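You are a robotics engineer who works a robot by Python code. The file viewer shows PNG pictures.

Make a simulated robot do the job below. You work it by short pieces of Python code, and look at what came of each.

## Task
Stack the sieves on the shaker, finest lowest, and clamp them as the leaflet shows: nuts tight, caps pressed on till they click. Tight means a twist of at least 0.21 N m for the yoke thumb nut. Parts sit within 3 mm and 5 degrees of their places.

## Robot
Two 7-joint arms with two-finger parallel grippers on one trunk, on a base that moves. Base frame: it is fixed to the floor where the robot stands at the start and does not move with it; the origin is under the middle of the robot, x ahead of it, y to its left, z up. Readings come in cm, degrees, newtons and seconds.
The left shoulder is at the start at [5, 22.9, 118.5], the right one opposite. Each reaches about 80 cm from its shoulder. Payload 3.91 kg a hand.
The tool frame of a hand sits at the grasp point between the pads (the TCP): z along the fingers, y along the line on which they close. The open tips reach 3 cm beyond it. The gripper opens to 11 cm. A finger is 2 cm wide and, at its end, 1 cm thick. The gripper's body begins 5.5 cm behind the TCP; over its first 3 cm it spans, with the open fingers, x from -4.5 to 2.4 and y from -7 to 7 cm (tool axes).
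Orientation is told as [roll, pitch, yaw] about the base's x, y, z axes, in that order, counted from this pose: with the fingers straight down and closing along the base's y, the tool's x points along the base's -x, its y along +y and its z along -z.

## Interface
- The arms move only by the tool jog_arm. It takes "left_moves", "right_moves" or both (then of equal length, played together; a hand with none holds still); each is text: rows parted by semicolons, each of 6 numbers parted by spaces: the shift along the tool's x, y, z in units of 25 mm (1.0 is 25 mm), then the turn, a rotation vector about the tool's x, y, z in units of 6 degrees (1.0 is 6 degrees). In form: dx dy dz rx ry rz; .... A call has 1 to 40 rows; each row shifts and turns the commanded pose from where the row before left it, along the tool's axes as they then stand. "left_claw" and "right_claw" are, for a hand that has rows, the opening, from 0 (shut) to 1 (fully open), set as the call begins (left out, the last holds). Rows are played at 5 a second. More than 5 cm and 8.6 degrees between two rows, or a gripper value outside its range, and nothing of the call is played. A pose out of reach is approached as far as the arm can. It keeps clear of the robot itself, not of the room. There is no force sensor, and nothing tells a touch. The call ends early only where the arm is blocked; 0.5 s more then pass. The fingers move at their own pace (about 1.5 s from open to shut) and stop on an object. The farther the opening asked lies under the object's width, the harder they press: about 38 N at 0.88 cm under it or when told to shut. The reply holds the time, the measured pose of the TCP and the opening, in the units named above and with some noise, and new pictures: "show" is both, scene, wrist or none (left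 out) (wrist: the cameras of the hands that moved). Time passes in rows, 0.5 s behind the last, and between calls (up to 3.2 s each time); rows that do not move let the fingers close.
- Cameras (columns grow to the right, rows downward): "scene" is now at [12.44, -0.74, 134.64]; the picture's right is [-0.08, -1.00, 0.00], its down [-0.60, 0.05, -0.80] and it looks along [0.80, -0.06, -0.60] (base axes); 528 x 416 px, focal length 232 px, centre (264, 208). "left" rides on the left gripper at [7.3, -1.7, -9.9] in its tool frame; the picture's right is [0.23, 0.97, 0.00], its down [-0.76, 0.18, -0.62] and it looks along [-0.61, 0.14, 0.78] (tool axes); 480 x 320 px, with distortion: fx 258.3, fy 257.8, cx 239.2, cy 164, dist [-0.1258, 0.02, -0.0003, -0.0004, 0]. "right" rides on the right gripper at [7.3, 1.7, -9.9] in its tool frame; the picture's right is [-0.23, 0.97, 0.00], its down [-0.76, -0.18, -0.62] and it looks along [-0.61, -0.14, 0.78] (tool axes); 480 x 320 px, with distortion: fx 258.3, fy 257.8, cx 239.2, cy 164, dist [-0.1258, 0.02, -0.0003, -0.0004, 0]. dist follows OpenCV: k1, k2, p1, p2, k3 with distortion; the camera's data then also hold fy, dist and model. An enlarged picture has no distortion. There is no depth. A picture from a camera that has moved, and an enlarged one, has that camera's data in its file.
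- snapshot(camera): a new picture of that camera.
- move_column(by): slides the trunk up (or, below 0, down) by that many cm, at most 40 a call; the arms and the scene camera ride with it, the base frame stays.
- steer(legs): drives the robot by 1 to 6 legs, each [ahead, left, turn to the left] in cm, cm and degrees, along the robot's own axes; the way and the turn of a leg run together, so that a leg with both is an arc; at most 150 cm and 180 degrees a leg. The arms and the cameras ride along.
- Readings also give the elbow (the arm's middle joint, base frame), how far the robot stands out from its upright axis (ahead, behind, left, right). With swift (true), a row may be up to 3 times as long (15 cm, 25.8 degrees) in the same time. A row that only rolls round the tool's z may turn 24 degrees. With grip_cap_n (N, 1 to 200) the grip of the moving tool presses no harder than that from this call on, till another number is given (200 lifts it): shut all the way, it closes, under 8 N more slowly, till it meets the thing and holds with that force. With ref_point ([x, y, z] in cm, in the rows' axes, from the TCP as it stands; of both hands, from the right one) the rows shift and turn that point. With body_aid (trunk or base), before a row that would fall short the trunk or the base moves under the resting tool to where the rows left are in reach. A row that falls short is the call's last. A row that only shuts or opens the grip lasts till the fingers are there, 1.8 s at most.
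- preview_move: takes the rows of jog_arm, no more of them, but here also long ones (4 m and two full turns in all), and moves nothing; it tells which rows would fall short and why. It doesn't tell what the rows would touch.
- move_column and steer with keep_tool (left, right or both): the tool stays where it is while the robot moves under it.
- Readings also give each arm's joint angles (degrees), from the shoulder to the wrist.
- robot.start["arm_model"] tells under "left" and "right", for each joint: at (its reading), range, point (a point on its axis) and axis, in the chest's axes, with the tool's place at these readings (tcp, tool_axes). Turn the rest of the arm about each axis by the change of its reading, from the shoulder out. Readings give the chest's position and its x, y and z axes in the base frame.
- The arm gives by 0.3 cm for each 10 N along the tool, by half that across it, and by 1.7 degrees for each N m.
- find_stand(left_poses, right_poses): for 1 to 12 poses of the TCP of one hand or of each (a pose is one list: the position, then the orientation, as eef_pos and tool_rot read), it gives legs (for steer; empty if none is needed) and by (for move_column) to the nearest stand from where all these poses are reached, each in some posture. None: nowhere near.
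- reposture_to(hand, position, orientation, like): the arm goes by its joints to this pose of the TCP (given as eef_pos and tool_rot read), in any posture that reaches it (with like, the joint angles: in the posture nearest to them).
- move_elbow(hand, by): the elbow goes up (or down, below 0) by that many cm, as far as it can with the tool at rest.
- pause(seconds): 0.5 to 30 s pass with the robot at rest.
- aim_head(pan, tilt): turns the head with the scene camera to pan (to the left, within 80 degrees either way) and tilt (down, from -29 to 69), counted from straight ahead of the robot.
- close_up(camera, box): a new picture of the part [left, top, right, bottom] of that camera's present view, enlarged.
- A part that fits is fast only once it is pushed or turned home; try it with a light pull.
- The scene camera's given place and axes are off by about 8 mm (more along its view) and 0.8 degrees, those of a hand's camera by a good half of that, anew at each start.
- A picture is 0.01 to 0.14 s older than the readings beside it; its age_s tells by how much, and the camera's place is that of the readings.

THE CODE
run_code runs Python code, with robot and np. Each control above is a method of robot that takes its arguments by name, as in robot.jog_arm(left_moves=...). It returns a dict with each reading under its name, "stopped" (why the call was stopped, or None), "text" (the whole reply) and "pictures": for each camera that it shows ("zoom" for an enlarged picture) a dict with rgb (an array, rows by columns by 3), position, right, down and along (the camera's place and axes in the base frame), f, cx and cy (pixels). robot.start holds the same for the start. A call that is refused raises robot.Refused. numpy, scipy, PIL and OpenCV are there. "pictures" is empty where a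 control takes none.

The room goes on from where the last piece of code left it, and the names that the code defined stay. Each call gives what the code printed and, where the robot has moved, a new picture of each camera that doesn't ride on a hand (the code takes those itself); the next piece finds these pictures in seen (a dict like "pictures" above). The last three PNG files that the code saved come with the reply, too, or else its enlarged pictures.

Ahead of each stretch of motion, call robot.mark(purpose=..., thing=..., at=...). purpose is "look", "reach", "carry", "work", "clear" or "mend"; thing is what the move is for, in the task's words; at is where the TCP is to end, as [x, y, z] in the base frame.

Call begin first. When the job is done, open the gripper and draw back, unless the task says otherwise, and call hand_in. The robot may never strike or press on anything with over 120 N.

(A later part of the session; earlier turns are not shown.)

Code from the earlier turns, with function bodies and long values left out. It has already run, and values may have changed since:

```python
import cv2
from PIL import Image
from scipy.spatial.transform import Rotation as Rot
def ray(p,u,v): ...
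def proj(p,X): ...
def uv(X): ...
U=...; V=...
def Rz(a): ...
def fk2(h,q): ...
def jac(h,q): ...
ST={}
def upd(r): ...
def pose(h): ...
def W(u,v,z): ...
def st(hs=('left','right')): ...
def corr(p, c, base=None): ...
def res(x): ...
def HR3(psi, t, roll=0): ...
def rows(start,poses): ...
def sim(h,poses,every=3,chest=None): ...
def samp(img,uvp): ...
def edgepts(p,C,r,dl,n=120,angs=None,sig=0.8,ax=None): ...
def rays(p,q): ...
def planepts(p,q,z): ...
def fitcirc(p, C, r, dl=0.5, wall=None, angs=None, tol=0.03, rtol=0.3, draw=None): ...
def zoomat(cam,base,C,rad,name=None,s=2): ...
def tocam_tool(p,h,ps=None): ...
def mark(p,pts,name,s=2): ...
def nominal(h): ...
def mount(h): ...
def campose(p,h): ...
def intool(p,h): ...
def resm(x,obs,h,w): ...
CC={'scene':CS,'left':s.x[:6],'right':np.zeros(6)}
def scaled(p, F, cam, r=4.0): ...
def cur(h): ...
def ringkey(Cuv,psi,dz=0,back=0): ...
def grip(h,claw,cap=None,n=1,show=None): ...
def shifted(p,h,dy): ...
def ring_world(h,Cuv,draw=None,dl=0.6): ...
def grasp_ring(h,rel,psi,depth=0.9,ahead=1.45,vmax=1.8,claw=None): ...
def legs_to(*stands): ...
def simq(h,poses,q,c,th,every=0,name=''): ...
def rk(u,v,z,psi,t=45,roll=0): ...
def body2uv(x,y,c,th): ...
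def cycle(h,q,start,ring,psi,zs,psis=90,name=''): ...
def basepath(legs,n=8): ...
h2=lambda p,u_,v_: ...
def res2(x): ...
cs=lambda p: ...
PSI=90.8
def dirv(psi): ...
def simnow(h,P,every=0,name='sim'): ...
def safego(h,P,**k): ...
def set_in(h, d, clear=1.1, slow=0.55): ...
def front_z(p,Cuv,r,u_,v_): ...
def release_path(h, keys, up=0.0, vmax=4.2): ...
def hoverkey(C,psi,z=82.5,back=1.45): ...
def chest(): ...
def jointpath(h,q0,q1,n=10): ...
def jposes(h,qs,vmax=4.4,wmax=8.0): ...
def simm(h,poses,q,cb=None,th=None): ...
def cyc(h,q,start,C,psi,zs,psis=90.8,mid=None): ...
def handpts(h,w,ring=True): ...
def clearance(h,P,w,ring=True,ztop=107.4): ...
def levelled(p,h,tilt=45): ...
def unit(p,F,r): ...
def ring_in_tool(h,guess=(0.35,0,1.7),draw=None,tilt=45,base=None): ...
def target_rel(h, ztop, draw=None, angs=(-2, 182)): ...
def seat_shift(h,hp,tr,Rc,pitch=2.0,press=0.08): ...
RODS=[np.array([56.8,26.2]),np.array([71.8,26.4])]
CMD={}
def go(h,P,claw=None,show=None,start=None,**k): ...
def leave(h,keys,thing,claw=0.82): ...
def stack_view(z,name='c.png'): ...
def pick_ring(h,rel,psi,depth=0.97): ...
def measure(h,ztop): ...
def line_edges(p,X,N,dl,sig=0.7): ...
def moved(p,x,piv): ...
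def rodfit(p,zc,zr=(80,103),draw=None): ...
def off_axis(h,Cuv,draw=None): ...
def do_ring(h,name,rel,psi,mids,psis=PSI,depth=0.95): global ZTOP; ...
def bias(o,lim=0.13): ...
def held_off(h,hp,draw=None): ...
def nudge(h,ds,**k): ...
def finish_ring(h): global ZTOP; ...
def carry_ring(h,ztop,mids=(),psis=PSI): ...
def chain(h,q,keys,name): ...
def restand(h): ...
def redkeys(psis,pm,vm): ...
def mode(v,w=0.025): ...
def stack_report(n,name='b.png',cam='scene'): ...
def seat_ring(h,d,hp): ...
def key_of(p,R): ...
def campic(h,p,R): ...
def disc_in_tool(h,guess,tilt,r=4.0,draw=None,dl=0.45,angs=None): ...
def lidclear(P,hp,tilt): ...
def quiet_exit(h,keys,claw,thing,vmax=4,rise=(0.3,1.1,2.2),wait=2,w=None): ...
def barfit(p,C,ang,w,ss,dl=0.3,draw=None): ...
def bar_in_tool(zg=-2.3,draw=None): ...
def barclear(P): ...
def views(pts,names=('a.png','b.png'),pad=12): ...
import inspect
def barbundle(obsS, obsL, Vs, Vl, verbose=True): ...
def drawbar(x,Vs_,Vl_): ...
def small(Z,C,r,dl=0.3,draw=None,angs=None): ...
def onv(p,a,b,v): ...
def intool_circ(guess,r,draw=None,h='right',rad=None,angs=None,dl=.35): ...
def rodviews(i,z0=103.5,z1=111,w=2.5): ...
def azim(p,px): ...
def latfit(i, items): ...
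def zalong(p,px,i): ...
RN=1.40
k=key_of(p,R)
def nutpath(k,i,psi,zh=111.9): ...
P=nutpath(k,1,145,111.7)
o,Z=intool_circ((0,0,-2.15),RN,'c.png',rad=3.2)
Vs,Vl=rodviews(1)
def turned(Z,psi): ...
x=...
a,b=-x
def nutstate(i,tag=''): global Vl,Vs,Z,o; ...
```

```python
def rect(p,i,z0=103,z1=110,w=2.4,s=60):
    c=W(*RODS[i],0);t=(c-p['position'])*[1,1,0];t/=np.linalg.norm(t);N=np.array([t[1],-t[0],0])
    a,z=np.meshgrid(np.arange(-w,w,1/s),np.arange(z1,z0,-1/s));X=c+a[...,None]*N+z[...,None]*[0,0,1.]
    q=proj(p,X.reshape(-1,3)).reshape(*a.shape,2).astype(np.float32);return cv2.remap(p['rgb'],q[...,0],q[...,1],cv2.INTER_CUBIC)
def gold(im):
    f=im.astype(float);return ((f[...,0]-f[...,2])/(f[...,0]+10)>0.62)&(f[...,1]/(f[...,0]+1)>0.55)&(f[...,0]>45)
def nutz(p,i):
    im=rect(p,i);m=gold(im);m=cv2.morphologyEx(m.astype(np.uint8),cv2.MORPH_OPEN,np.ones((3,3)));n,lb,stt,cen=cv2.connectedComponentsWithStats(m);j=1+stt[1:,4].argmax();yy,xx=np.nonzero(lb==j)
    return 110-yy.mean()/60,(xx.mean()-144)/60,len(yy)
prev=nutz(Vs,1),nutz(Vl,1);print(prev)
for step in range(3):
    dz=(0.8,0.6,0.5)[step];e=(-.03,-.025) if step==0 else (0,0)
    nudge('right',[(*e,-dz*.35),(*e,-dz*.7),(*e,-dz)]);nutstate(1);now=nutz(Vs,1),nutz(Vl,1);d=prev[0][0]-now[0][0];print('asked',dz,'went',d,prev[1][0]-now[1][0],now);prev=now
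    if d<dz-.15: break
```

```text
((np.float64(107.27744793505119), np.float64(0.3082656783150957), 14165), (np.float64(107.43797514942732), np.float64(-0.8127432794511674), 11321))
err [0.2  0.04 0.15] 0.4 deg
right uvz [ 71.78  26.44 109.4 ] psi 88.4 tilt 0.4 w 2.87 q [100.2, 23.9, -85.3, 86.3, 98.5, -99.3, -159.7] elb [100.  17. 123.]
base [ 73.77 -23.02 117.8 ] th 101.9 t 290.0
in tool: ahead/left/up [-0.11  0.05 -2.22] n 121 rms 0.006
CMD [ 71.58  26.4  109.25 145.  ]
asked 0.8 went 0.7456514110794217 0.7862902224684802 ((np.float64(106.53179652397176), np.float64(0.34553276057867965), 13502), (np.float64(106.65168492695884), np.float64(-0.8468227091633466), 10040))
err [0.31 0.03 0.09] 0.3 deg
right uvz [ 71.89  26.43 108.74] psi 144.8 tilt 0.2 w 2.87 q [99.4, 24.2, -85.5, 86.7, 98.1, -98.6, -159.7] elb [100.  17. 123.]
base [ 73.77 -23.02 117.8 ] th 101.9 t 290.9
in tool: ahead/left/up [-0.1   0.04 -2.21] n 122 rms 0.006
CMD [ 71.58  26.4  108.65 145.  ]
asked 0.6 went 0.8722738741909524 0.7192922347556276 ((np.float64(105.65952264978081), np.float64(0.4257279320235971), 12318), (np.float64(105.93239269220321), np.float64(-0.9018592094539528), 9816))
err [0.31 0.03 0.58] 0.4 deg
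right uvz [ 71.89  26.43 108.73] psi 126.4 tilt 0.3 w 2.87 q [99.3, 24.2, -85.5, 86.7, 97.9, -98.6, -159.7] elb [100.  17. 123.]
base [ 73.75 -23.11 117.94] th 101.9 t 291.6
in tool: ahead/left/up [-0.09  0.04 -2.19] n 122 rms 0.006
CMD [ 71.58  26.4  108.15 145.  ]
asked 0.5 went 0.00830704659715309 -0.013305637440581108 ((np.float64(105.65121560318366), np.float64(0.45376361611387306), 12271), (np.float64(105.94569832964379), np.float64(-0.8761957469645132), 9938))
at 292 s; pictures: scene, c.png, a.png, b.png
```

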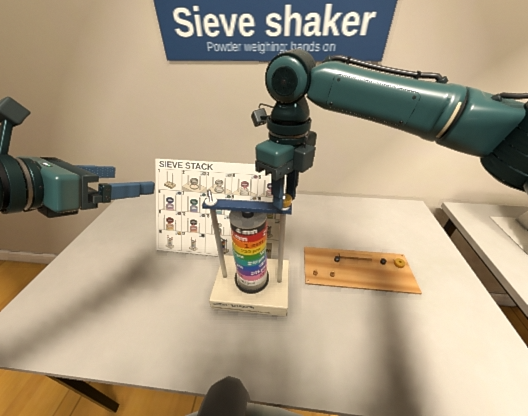

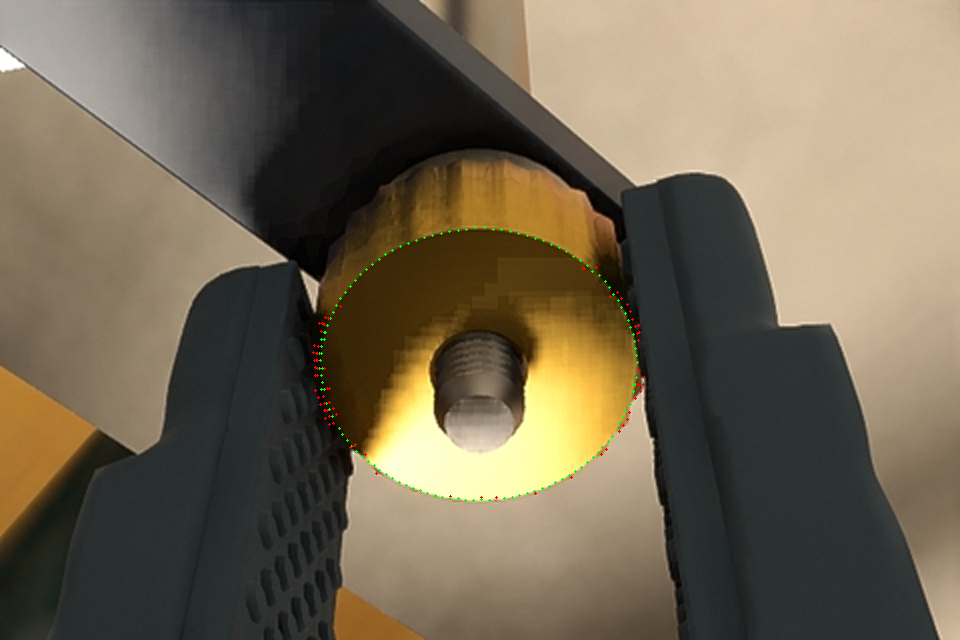

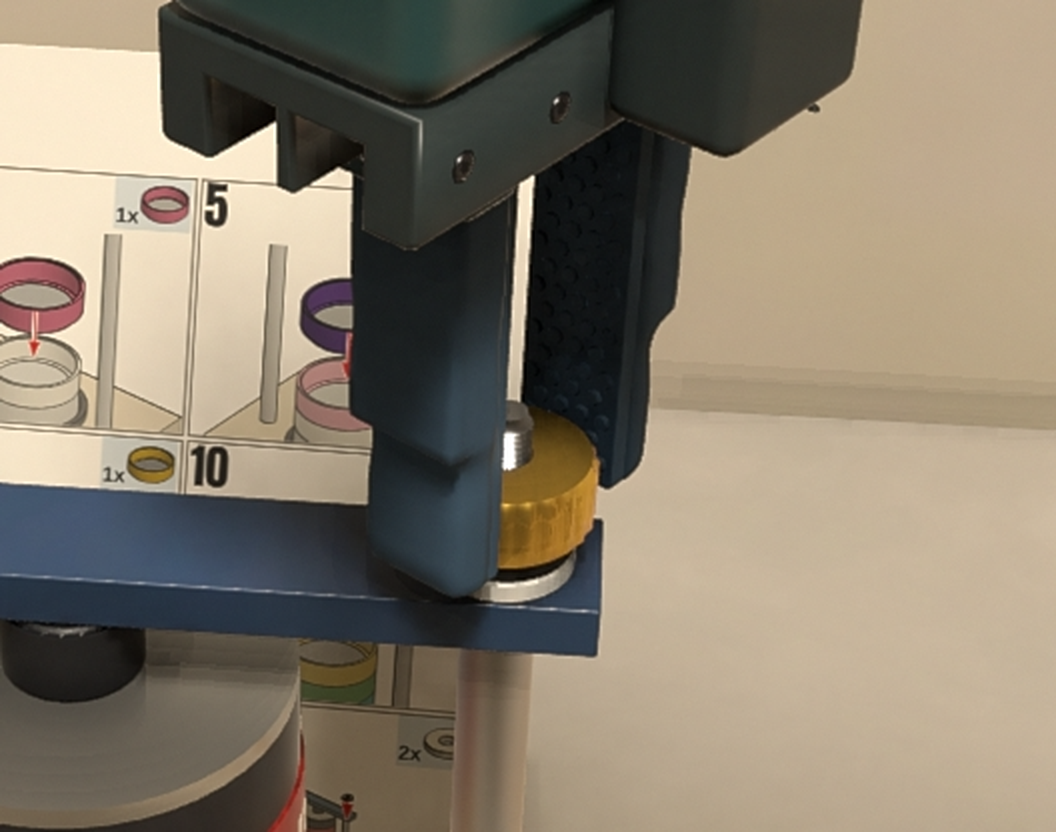

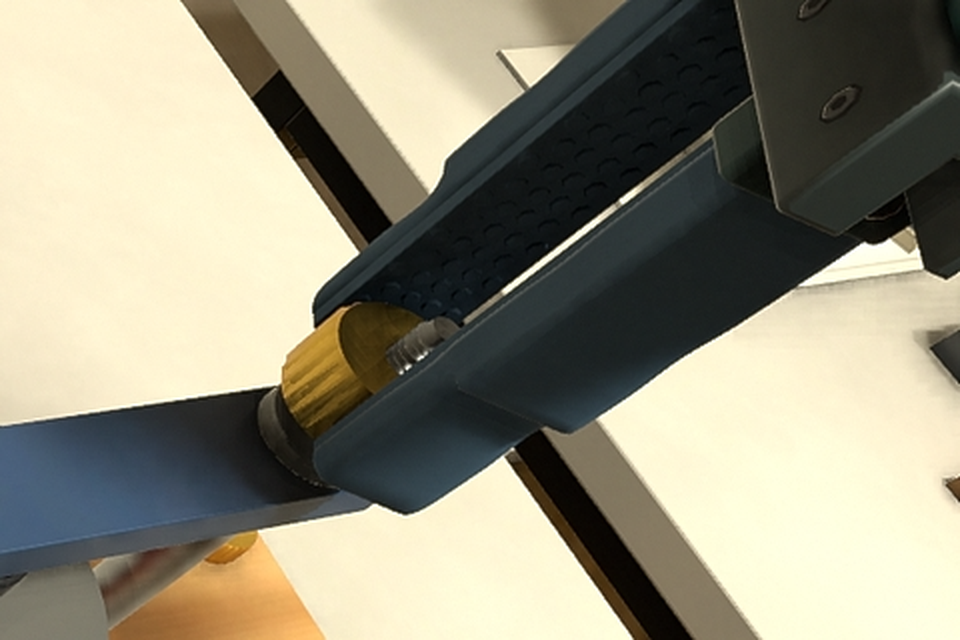

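```python
def roll_rows(deg,step=18):
    n=int(np.ceil(abs(deg)/step))+1;w=np.ones(n)
    if n>=3: w[0]=w[-1]=.5
    return w/w.sum()*deg
def turn(deg,dz=0,claw=None,step=18,pre=0,**k):
    # clockwise seen from above for deg>0 (tool z points down); dz first, then pure rolls
    h='right';p,R=CMD[h];rr=[]
    if dz: rr.append('0 0 %.4f 0 0 0'%(-dz/2.5));p=p+[0,0,dz]
    rr+=['0 0 0 0 0 0']*pre
    for d in roll_rows(deg,step): rr.append('0 0 0 0 0 %.5f'%(d/6))
    a=dict(right_moves='; '.join(rr))
    if claw is not None: a['right_claw']=claw
    r=upd(robot.jog_arm(**a,**k));CMD[h]=(p,R@Rz(deg));PSI[0]-=deg;pp,RR_=pose(h)
    print('stopped',r['stopped'],'psi cmd %.1f'%PSI[0],'err',(uv(pp)-uv(p)).round(2),'rot err (tool)',np.degrees(Rot.from_matrix(CMD[h][1].T@RR_).as_rotvec()).round(2));st((h,));return r
PSI=[145.]
print(np.abs(CMD['right'][1]@Rz(30)-HR3(115,0)).max())
robot.mark(purpose='work',thing='thumb nut',at=list(CMD['right'][0]))
turn(240,dz=0.15)
nutstate(1)
```

```text
1.6653345369377348e-16
stopped None psi cmd -95.0 err [0.29 0.02 0.17] rot err (tool) [ 0.1  -0.5  -0.04]
right uvz [ 71.86  26.41 108.47] psi 73.7 tilt 0.5 w 2.86 q [110.9, 23.3, -101.6, 86.5, 108.7, -88.4, 77.7] elb [100.  15. 128.]
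base [ 73.77 -22.92 117.64] th 101.9 t 295.2
in tool: ahead/left/up [-0.13  0.05 -2.24] n 116 rms 0.006
CMD [ 71.58  26.4  108.3  -95.  ]
at 295 s; pictures: scene, c.png, a.png, b.png
```

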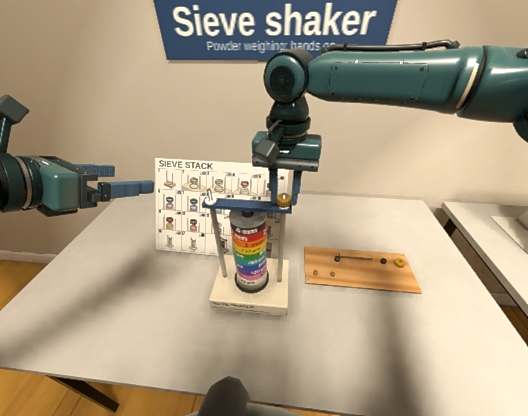

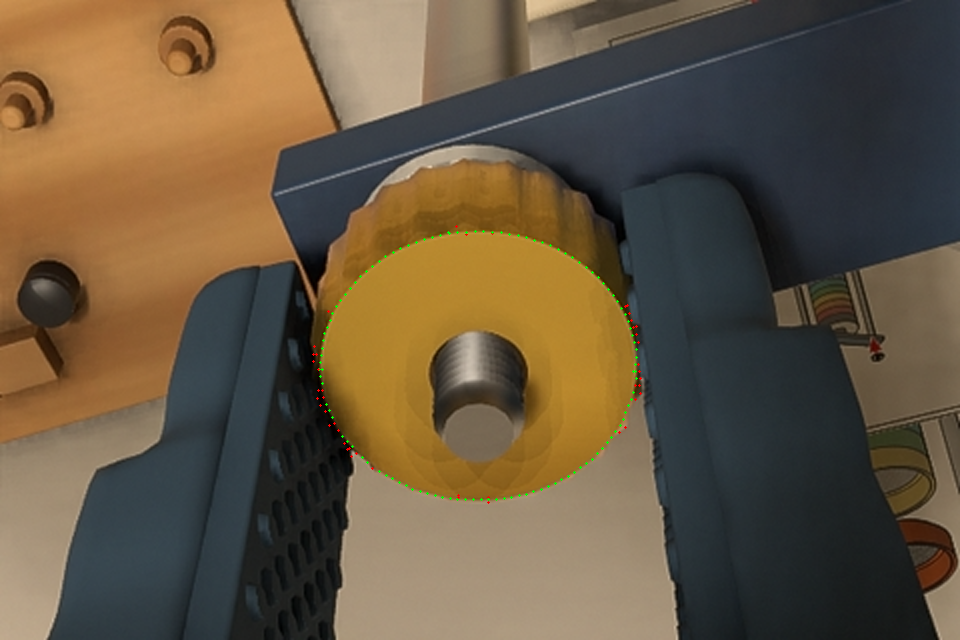

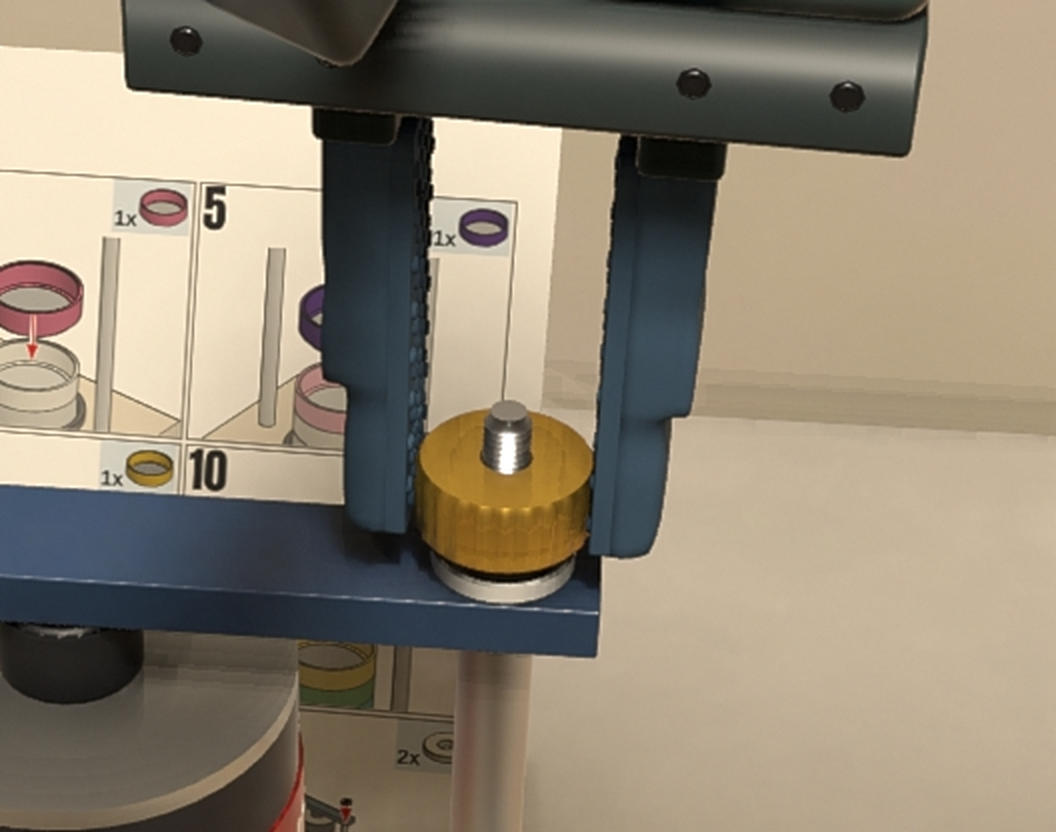

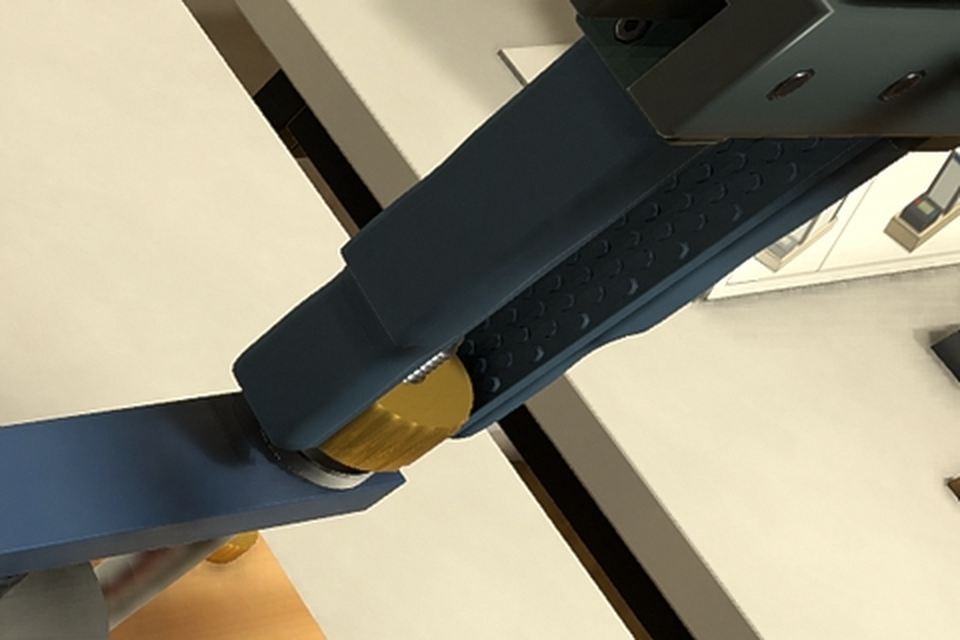

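```python
def zfront(p,px,i,r):
    o_,d=ray(*h2(p,*px));c=W(*RODS[i],0);t=(((c-o_)[:2]@d[:2])/np.linalg.norm(d[:2])-r)/np.linalg.norm(d[:2]);return (o_+d*t)[2]
print('tip',zalong(Vs,(508,411),1),'nut top',zfront(Vs,(505,507),1,1.4),'nut bottom',zfront(Vs,(503,573),1,1.47),'washer top',zfront(Vs,(502,584),1,1.2),'washer bottom',zfront(Vs,(502,602),1,1.2))
def protr(Z,o,guess):
    # rod tip over nut top, from the hand camera
    C=U*o[0]+V*o[1]+[0,0,o[2]+guess];F=fitcirc(Z,C,0.3,0.12,rtol=.05,tol=.008,angs=None);c=Z['position'];d=F[0]-c;t=((C-c)[:2]@d[:2])/(d[:2]@d[:2]);return (c+d*t)[2]-o[2],F[1]*t,F[2]['n']
def protr_px(Z,a,b):
    f=lambda px:(lambda d:d[2]/np.linalg.norm(d[:2])*7.6)(ray(*h2(Z,*px))[1]);return f(b)-f(a)
print(protr(Z,o,.9),protr_px(Z,(478.5,373.5),(478,433)),protr_px(Z,(478.5,371.5),(479,424)))
bs=corr(robot.snapshot(camera='scene')['pictures']['scene'],CC['scene'])
Image.fromarray(rect(Vs,1,103,108,2.4,160)).save('a.png')
```

```text
tip 107.36321014469367 nut top 106.47200182273158 nut bottom 105.18487220359201 washer top 104.74189930971424 washer bottom 104.36325847822141
(np.float64(0.9594103973074901), np.float64(0.2987603940120725), 114) 0.9412422649598611 0.8385122905363858
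at 295 s; pictures: a.png
```

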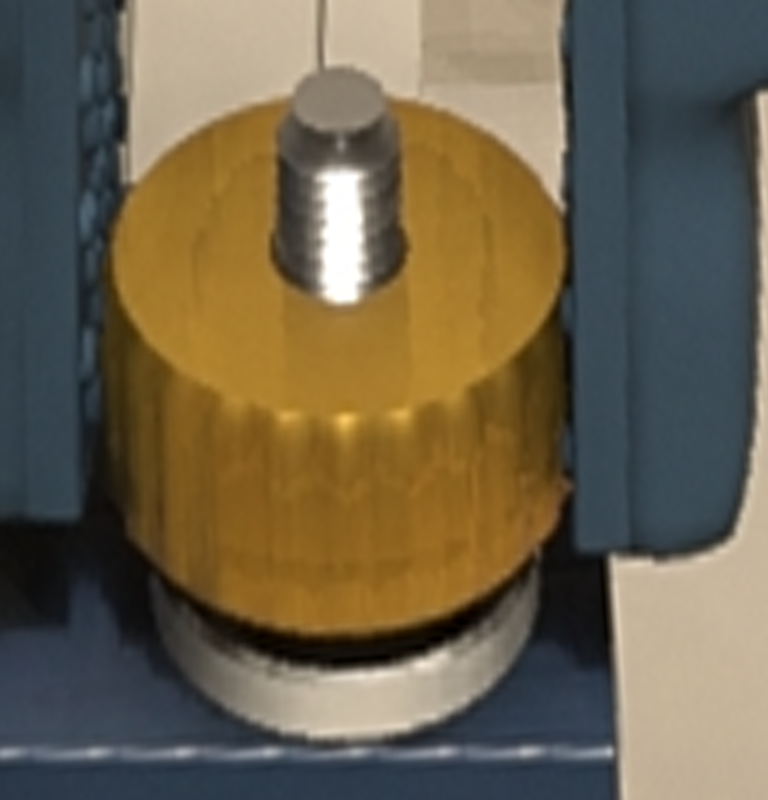

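```python
turn(85)
o,Z=intool_circ((0,0,-2.2),RN,None,rad=3.2);print('protrusion',protr(Z,o,1.0))
turn(-325,dz=0.12,claw=0.35,step=24,pre=1)
nutstate(1);print('protrusion',protr(Z,o,1.0))
```

```text
stopped None psi cmd -180.0 err [0.26 0.   0.19] rot err (tool) [-0.2  -0.1  -0.04]
right uvz [ 71.83  26.4  108.49] psi 63.5 tilt 0.2 w 2.86 q [117.0, 21.8, -110.5, 86.6, 115.4, -82.7, 160.3] elb [ 99.  14. 131.]
base [ 73.78 -22.9  117.67] th 101.9 t 296.7
in tool: ahead/left/up [-0.12  0.04 -2.21] n 119 rms 0.006
protrusion (np.float64(0.9742753787659275), np.float64(0.29572685994425835), 121)
stopped None psi cmd 145.0 err [0.14 0.05 0.05] rot err (tool) [-0.1   0.1  -0.34]
right uvz [ 71.71  26.45 108.47] psi 100.3 tilt 0.1 w 3.86 q [100.1, 24.0, -86.4, 86.4, 98.7, -98.2, -160.3] elb [100.  16. 123.]
base [ 73.75 -22.92 117.62] th 101.9 t 300.5
in tool: ahead/left/up [-0.19 -0.01 -2.17] n 112 rms 0.005
CMD [ 71.58  26.4  108.42 145.  ]
protrusion (np.float64(0.9566345164839714), np.float64(0.29449705266891274), 111)
at 301 s; pictures: scene, c.png, a.png, b.png
```

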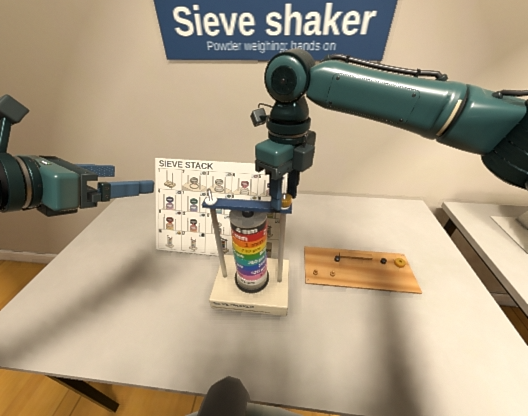

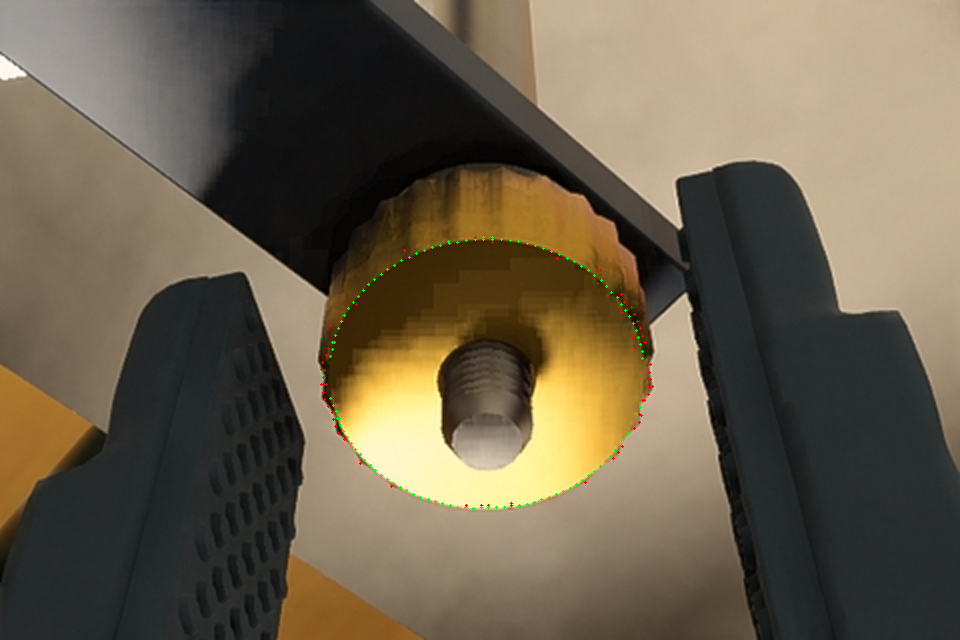

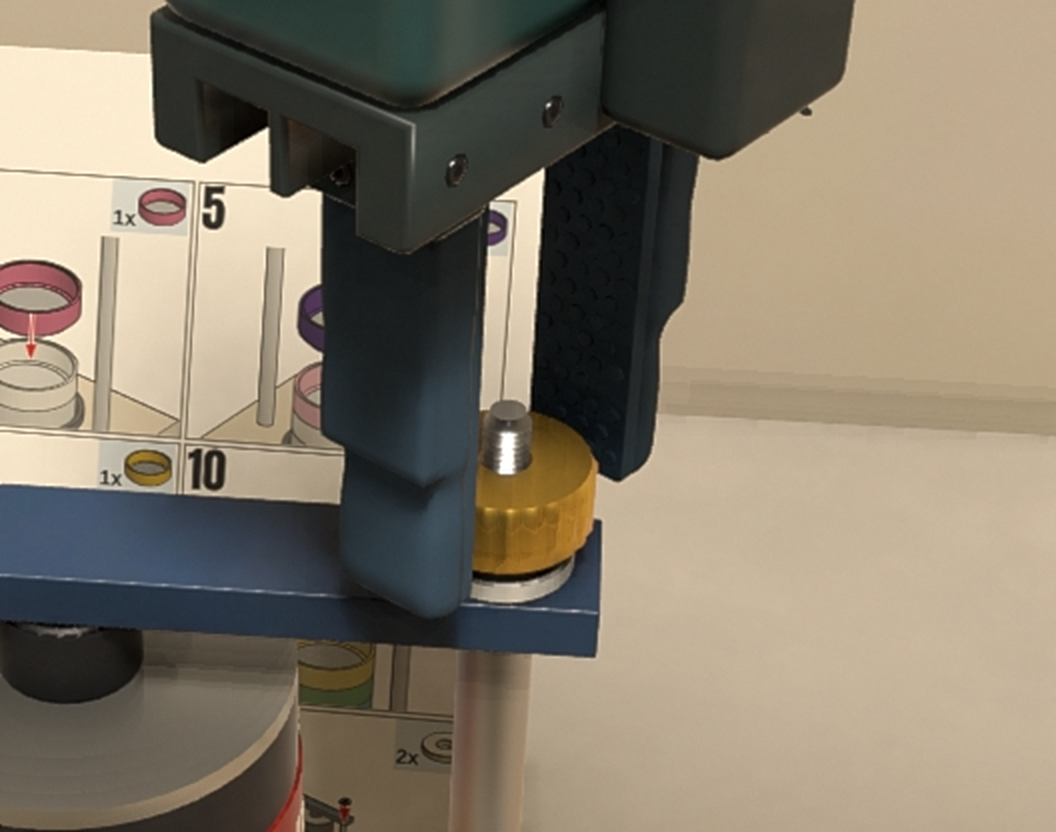

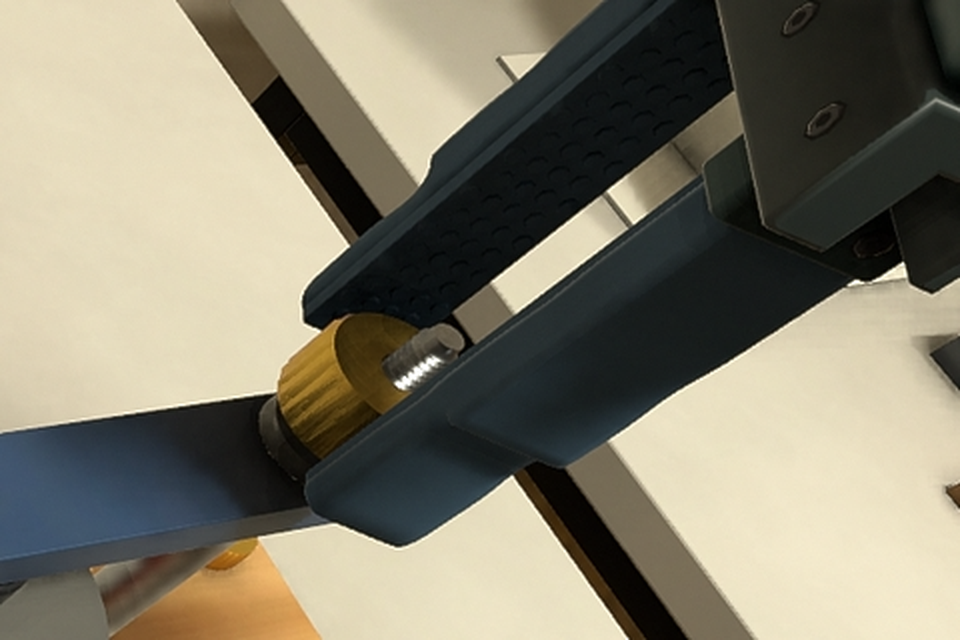

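```python
def turn(deg,d=(0,0,0),claw=None,step=20,pre=0,**k):
    # clockwise seen from above for deg>0 (tool z points down); small shift first, then pure rolls
    h='right';p,R=CMD[h];rr=[];dp=U*d[0]+V*d[1]+[0,0,d[2]]
    if np.any(dp): rr.append('%.4f %.4f %.4f 0 0 0'%tuple(R.T@dp/2.5));p=p+dp
    rr+=['0 0 0 0 0 0']*pre
    for a_ in roll_rows(deg,step): rr.append('0 0 0 0 0 %.5f'%(a_/6))
    a=dict(right_moves='; '.join(rr))
    if claw is not None: a['right_claw']=claw
    r=upd(robot.jog_arm(**a,**k));CMD[h]=(p,R@Rz(deg));PSI[0]-=deg;pp,RR_=pose(h)
    print('stopped',r['stopped'],'psi cmd %.1f'%PSI[0],'err',(uv(pp)-uv(p)).round(2),'rot err',np.degrees(Rot.from_matrix(CMD[h][1].T@RR_).as_rotvec()).round(2),'w',ST['right_width'],'q7',ST['right_joint angles'][6],'t',ST['clock']);assert not r['stopped'];return r
def centre_shift(o,zt=-2.15):
    e=Rz(PSI[0])@np.array([o[0]+.12,o[1]-.045,0]);return (e[0],e[1],o[2]-zt)
def look_nut(g,draw=None):
    global o,Z
    o,Z=intool_circ((-.1,0,-2.2),RN,draw,rad=3.2);pr=protr(Z,o,g);print('protrusion %.3f (r %.3f n %d)'%pr);return pr[0]
pr=0.96
for s_ in range(2):
    d=centre_shift(o);print('shift',np.round(d,2))
    turn(325,d=d,claw=0.15,pre=3,grip_cap_n=20);p1=look_nut(pr+.11,'a.png')
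    if p1<pr+.07: print('less than expected');break
    pr=p1
    turn(-325,d=(0,0,-.1),claw=0.33,step=24,pre=1);look_nut(pr,'c.png')
Vs,Vl=views([W(70,26.4,103.5),W(74,26.4,108)],names=('b.png',None))
```

```text
shift [ 0.09  0.   -0.02]
stopped None psi cmd -180.0 err [ 0.19 -0.03 -0.13] rot err [-0.1  -0.    0.36] w 2.84 q7 161.1 t 306.0
in tool: ahead/left/up [-0.17  0.04 -2.08] n 123 rms 0.006
protrusion 1.079 (r 0.296 n 125)
stopped None psi cmd 145.0 err [0.2  0.   0.06] rot err [0.1  0.1  0.06] w 3.66 q7 -159.7 t 309.9
in tool: ahead/left/up [-0.07  0.   -2.12] n 107 rms 0.005
protrusion 1.073 (r 0.295 n 110)
shift [-0.02  0.06  0.03]
stopped None psi cmd -180.0 err [ 0.2  -0.12 -0.1 ] rot err [-0.1  -0.2   0.16] w 2.86 q7 161.0 t 315.5
in tool: ahead/left/up [-0.12  0.05 -2.15] n 118 rms 0.007
protrusion 1.204 (r 0.294 n 118)
stopped None psi cmd 145.0 err [ 0.22 -0.22 -0.02] rot err [-0.2   0.1   0.26] w 3.63 q7 -159.5 t 319.9
in tool: ahead/left/up [-0.03  0.02 -2.15] n 107 rms 0.005
protrusion 1.181 (r 0.295 n 95)
at 320 s; pictures: scene, a.png, c.png, b.png
```

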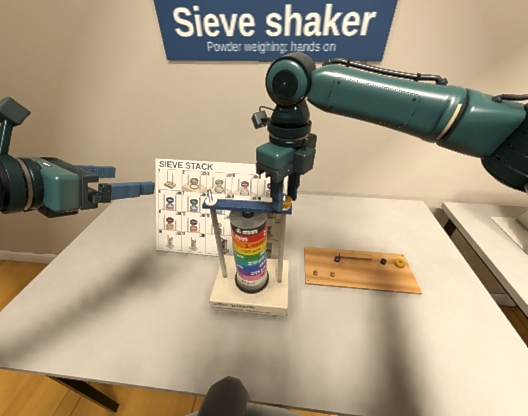

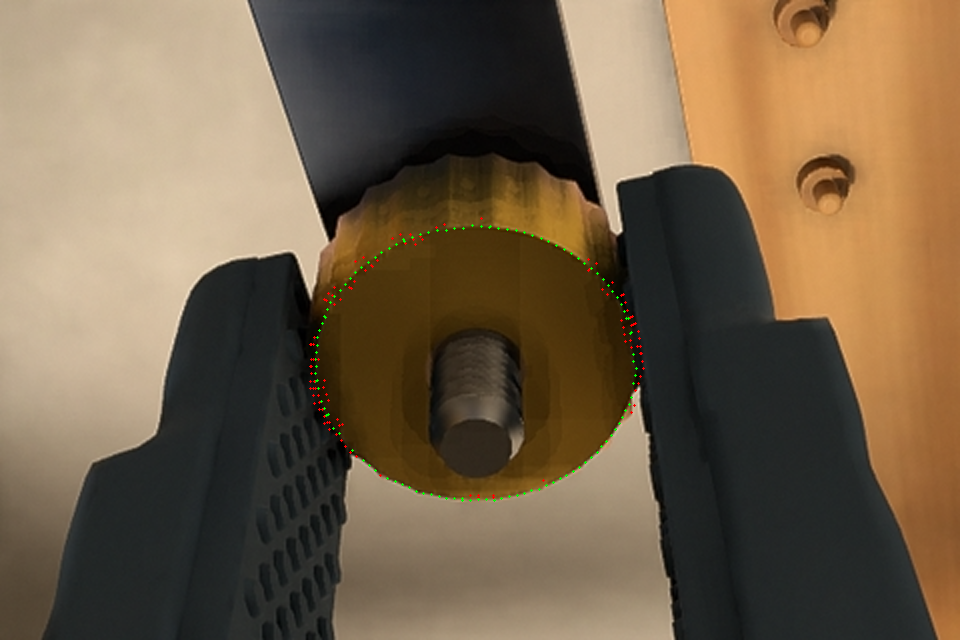

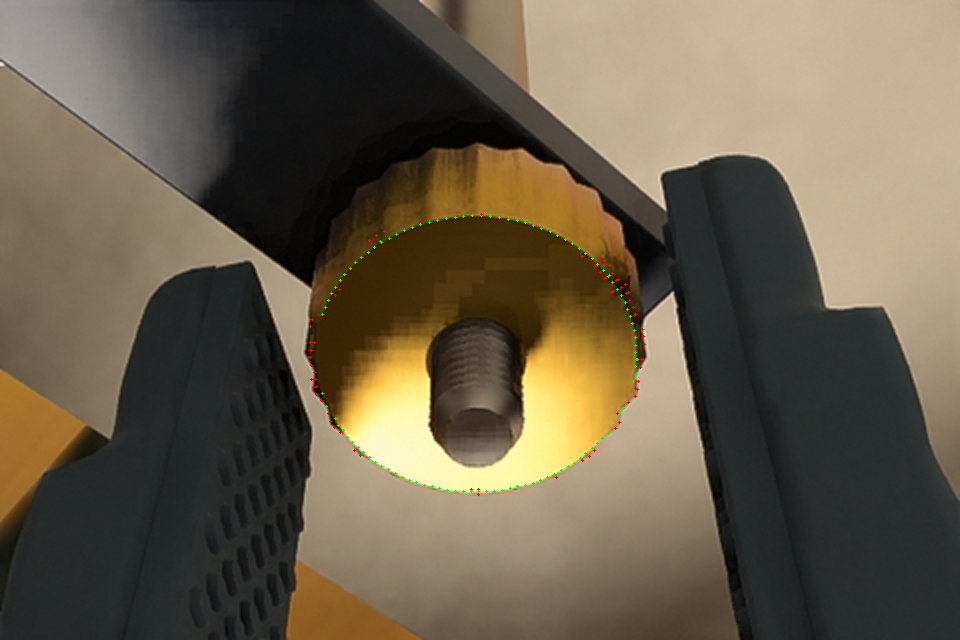

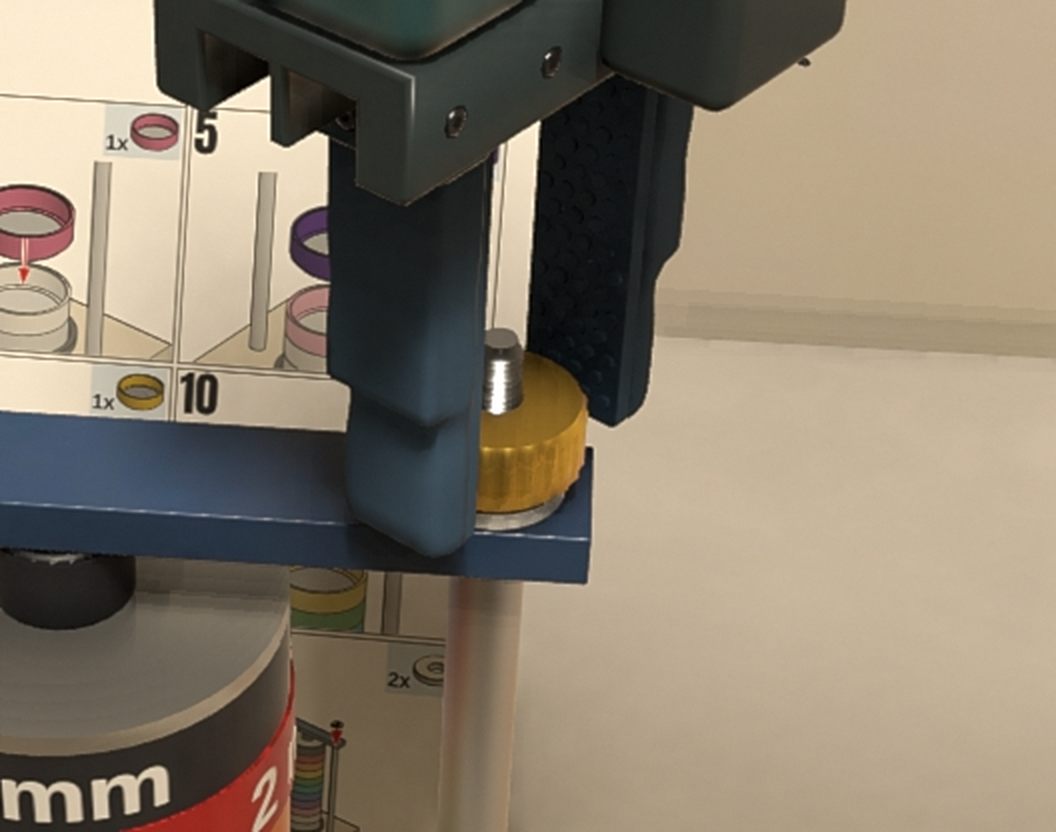

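```python
def knurl(Z,o,N=None,span=50):
    C=U*o[0]+V*o[1]+[0,0,o[2]-1.3];c=Z['position']-C;a0=np.degrees(np.arctan2(c@V,c@U));A=np.radians(a0+np.arange(-span,span,.5));r=np.arange(1.2,1.8,.005)
    X=C+(np.cos(A)[:,None]*r)[...,None]*U+(np.sin(A)[:,None]*r)[...,None]*V;q=proj(Z,X.reshape(-1,3)).reshape(len(A),len(r),2).astype(np.float32)
    im=cv2.remap(Z['rgb'].astype(np.float32),q[...,0],q[...,1],cv2.INTER_LINEAR);g=np.clip((im[...,0]-im[...,2]),0,None);ref=g[:,20:36].mean(1,keepdims=True);e=np.clip(g/ref,0,1)[:,36:].sum(1)*.005
    e=e-np.polyval(np.polyfit(A,e,3),A);w=np.hanning(len(A))**.5
    if N is None: return [(n,round(abs((e*w*np.exp(-1j*n*A)).sum())/w.sum()*2,4)) for n in range(16,32,2)]
    z=(e*w*np.exp(-1j*N*A)).sum()/w.sum()*2;return np.degrees(-np.angle(z))/N,abs(z)
print(knurl(Z,o))
NK=max(knurl(Z,o),key=lambda t:t[1])[0];k0=knurl(Z,o,NK);print(NK,k0)
d=centre_shift(o);print('shift',np.round(d,2))
turn(325,d=d,claw=0.15,pre=3);p1=look_nut(1.3,'a.png');print('knurl',knurl(Z,o,NK))
Vs,Vl=views([W(70,26.4,103.5),W(74,26.4,108)],names=('b.png','c.png'))
```

```text
[(16, np.float64(0.0031)), (18, np.float64(0.007)), (20, np.float64(0.0084)), (22, np.float64(0.0118)), (24, np.float64(0.0152)), (26, np.float64(0.0118)), (28, np.float64(0.0044)), (30, np.float64(0.0007))]
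24 (np.float64(0.6754547831166041), np.float64(0.01520572584933557))
shift [-0.06  0.07 -0.  ]
stopped None psi cmd -180.0 err [ 0.29 -0.16 -0.13] rot err [ 0.1  -0.3   0.26] w 2.81 q7 161.0 t 325.2
in tool: ahead/left/up [-0.06  0.05 -2.16] n 118 rms 0.007
protrusion 1.321 (r 0.295 n 122)
knurl (np.float64(0.7002886862843255), np.float64(0.011514074704045934))
at 325 s; pictures: scene, a.png, b.png, c.png
```

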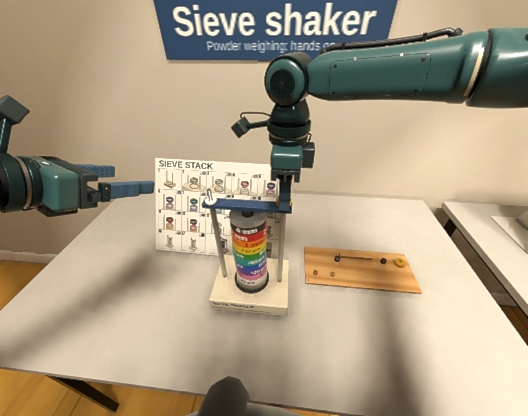

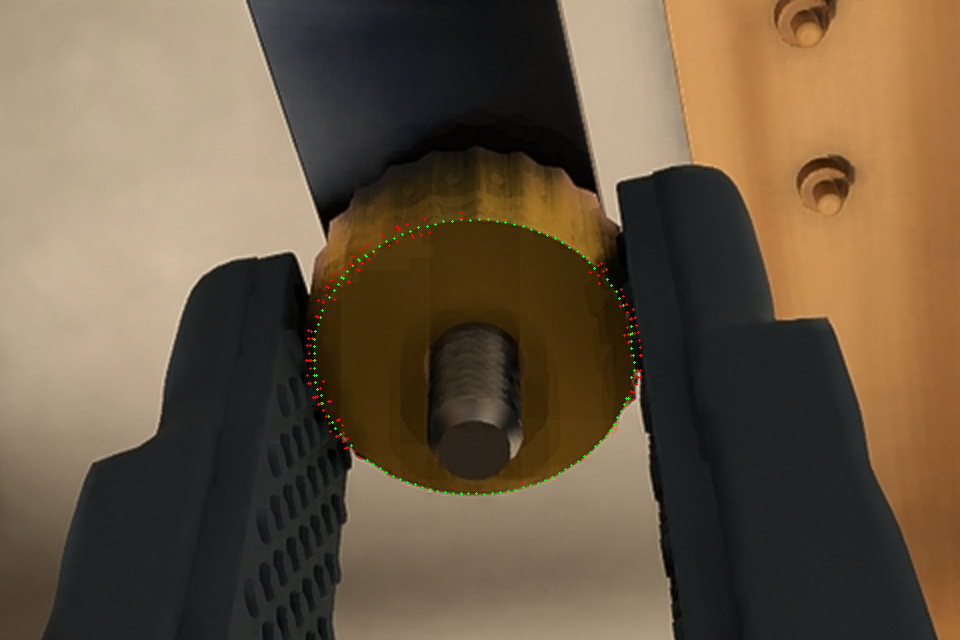

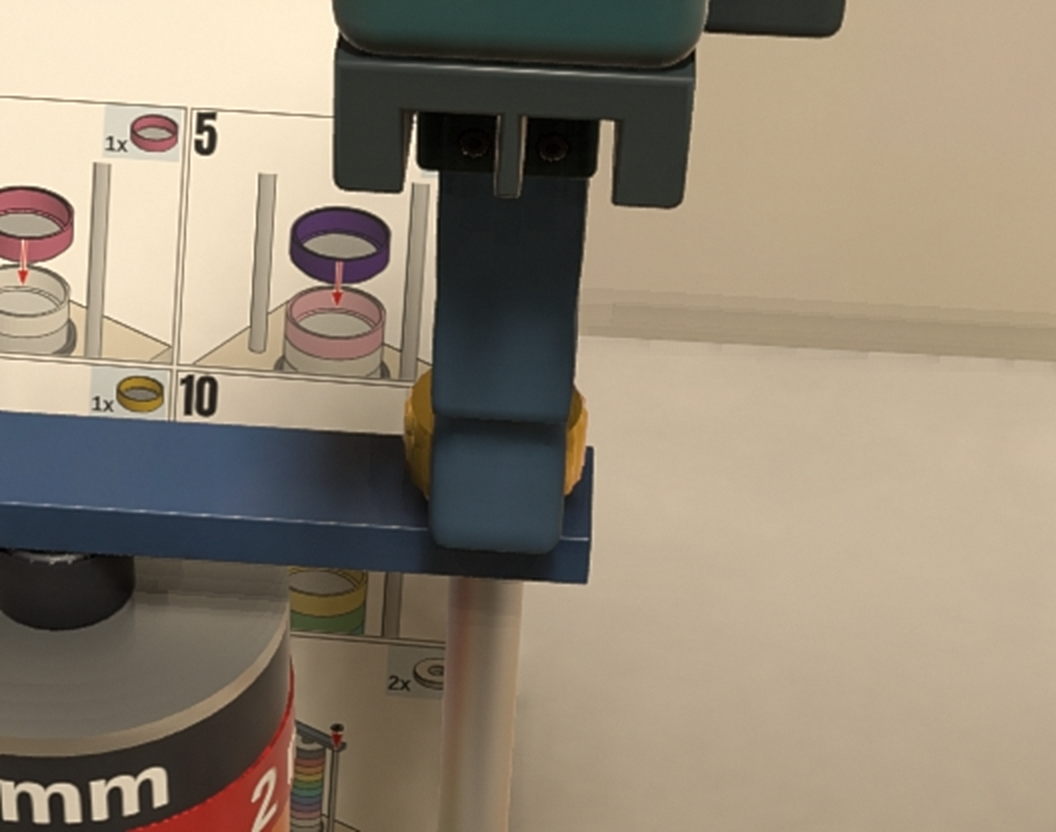

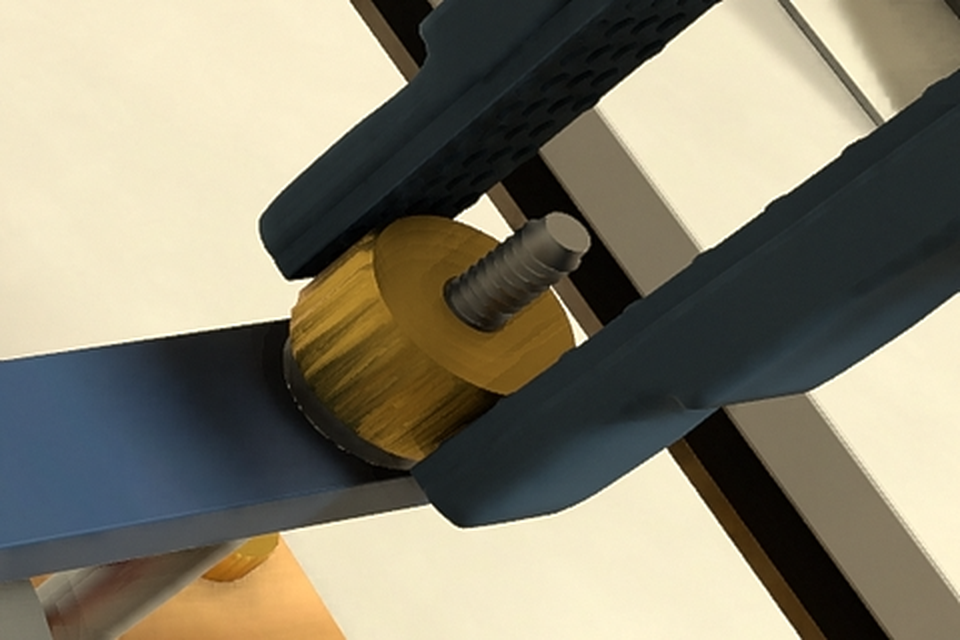

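```python
turn(-325,d=(0,0,-.08),claw=0.33,step=24,pre=1);look_nut(1.31)
k0=knurl(Z,o,24);print(k0)
def fkyaw():
    q=np.array(ST['right_joint angles'],float);out=fk2('right',q);R=[a for a in out if np.shape(a)==(3,3)][0];c,Q=chest();return np.degrees(Rot.from_matrix(CMD['right'][1].T@Q@R).as_rotvec())[2]
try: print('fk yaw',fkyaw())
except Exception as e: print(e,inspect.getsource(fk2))
d=centre_shift(o);print('shift',np.round(d,2));tot=0
for a_ in (97.5,52.5,52.5,52.5,52.5):
    turn(a_,**(dict(d=d,claw=0.15,pre=3) if tot==0 else {}),step=15);tot+=a_;p1=look_nut(1.35,'a.png');k1=knurl(Z,o,24);sl=(k1[0]-k0[0]+7.5)%15-7.5;print('turned',tot,'knurl',k1,'slip mod 15: %.1f'%sl)
    if abs(sl)>1.5: break
Vs,Vl=views([W(70,26.4,103.5),W(74,26.4,108)],names=('b.png','c.png'))
```

```text
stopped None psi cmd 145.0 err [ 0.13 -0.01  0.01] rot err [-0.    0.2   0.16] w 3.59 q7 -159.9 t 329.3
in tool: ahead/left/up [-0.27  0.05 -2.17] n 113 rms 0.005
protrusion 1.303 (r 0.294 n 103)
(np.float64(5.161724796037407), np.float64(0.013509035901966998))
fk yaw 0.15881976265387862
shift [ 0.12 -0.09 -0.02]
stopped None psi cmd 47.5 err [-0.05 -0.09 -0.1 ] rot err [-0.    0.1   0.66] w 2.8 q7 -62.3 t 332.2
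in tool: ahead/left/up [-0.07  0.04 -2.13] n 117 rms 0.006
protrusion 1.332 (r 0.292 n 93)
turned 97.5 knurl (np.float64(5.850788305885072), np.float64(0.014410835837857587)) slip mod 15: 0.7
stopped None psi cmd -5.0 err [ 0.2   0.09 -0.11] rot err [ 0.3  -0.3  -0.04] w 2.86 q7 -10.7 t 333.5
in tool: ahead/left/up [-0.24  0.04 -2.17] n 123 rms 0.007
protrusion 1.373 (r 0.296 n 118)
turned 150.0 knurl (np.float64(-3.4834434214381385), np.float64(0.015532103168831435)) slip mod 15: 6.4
at 334 s; pictures: scene, a.png, b.png, c.png
```

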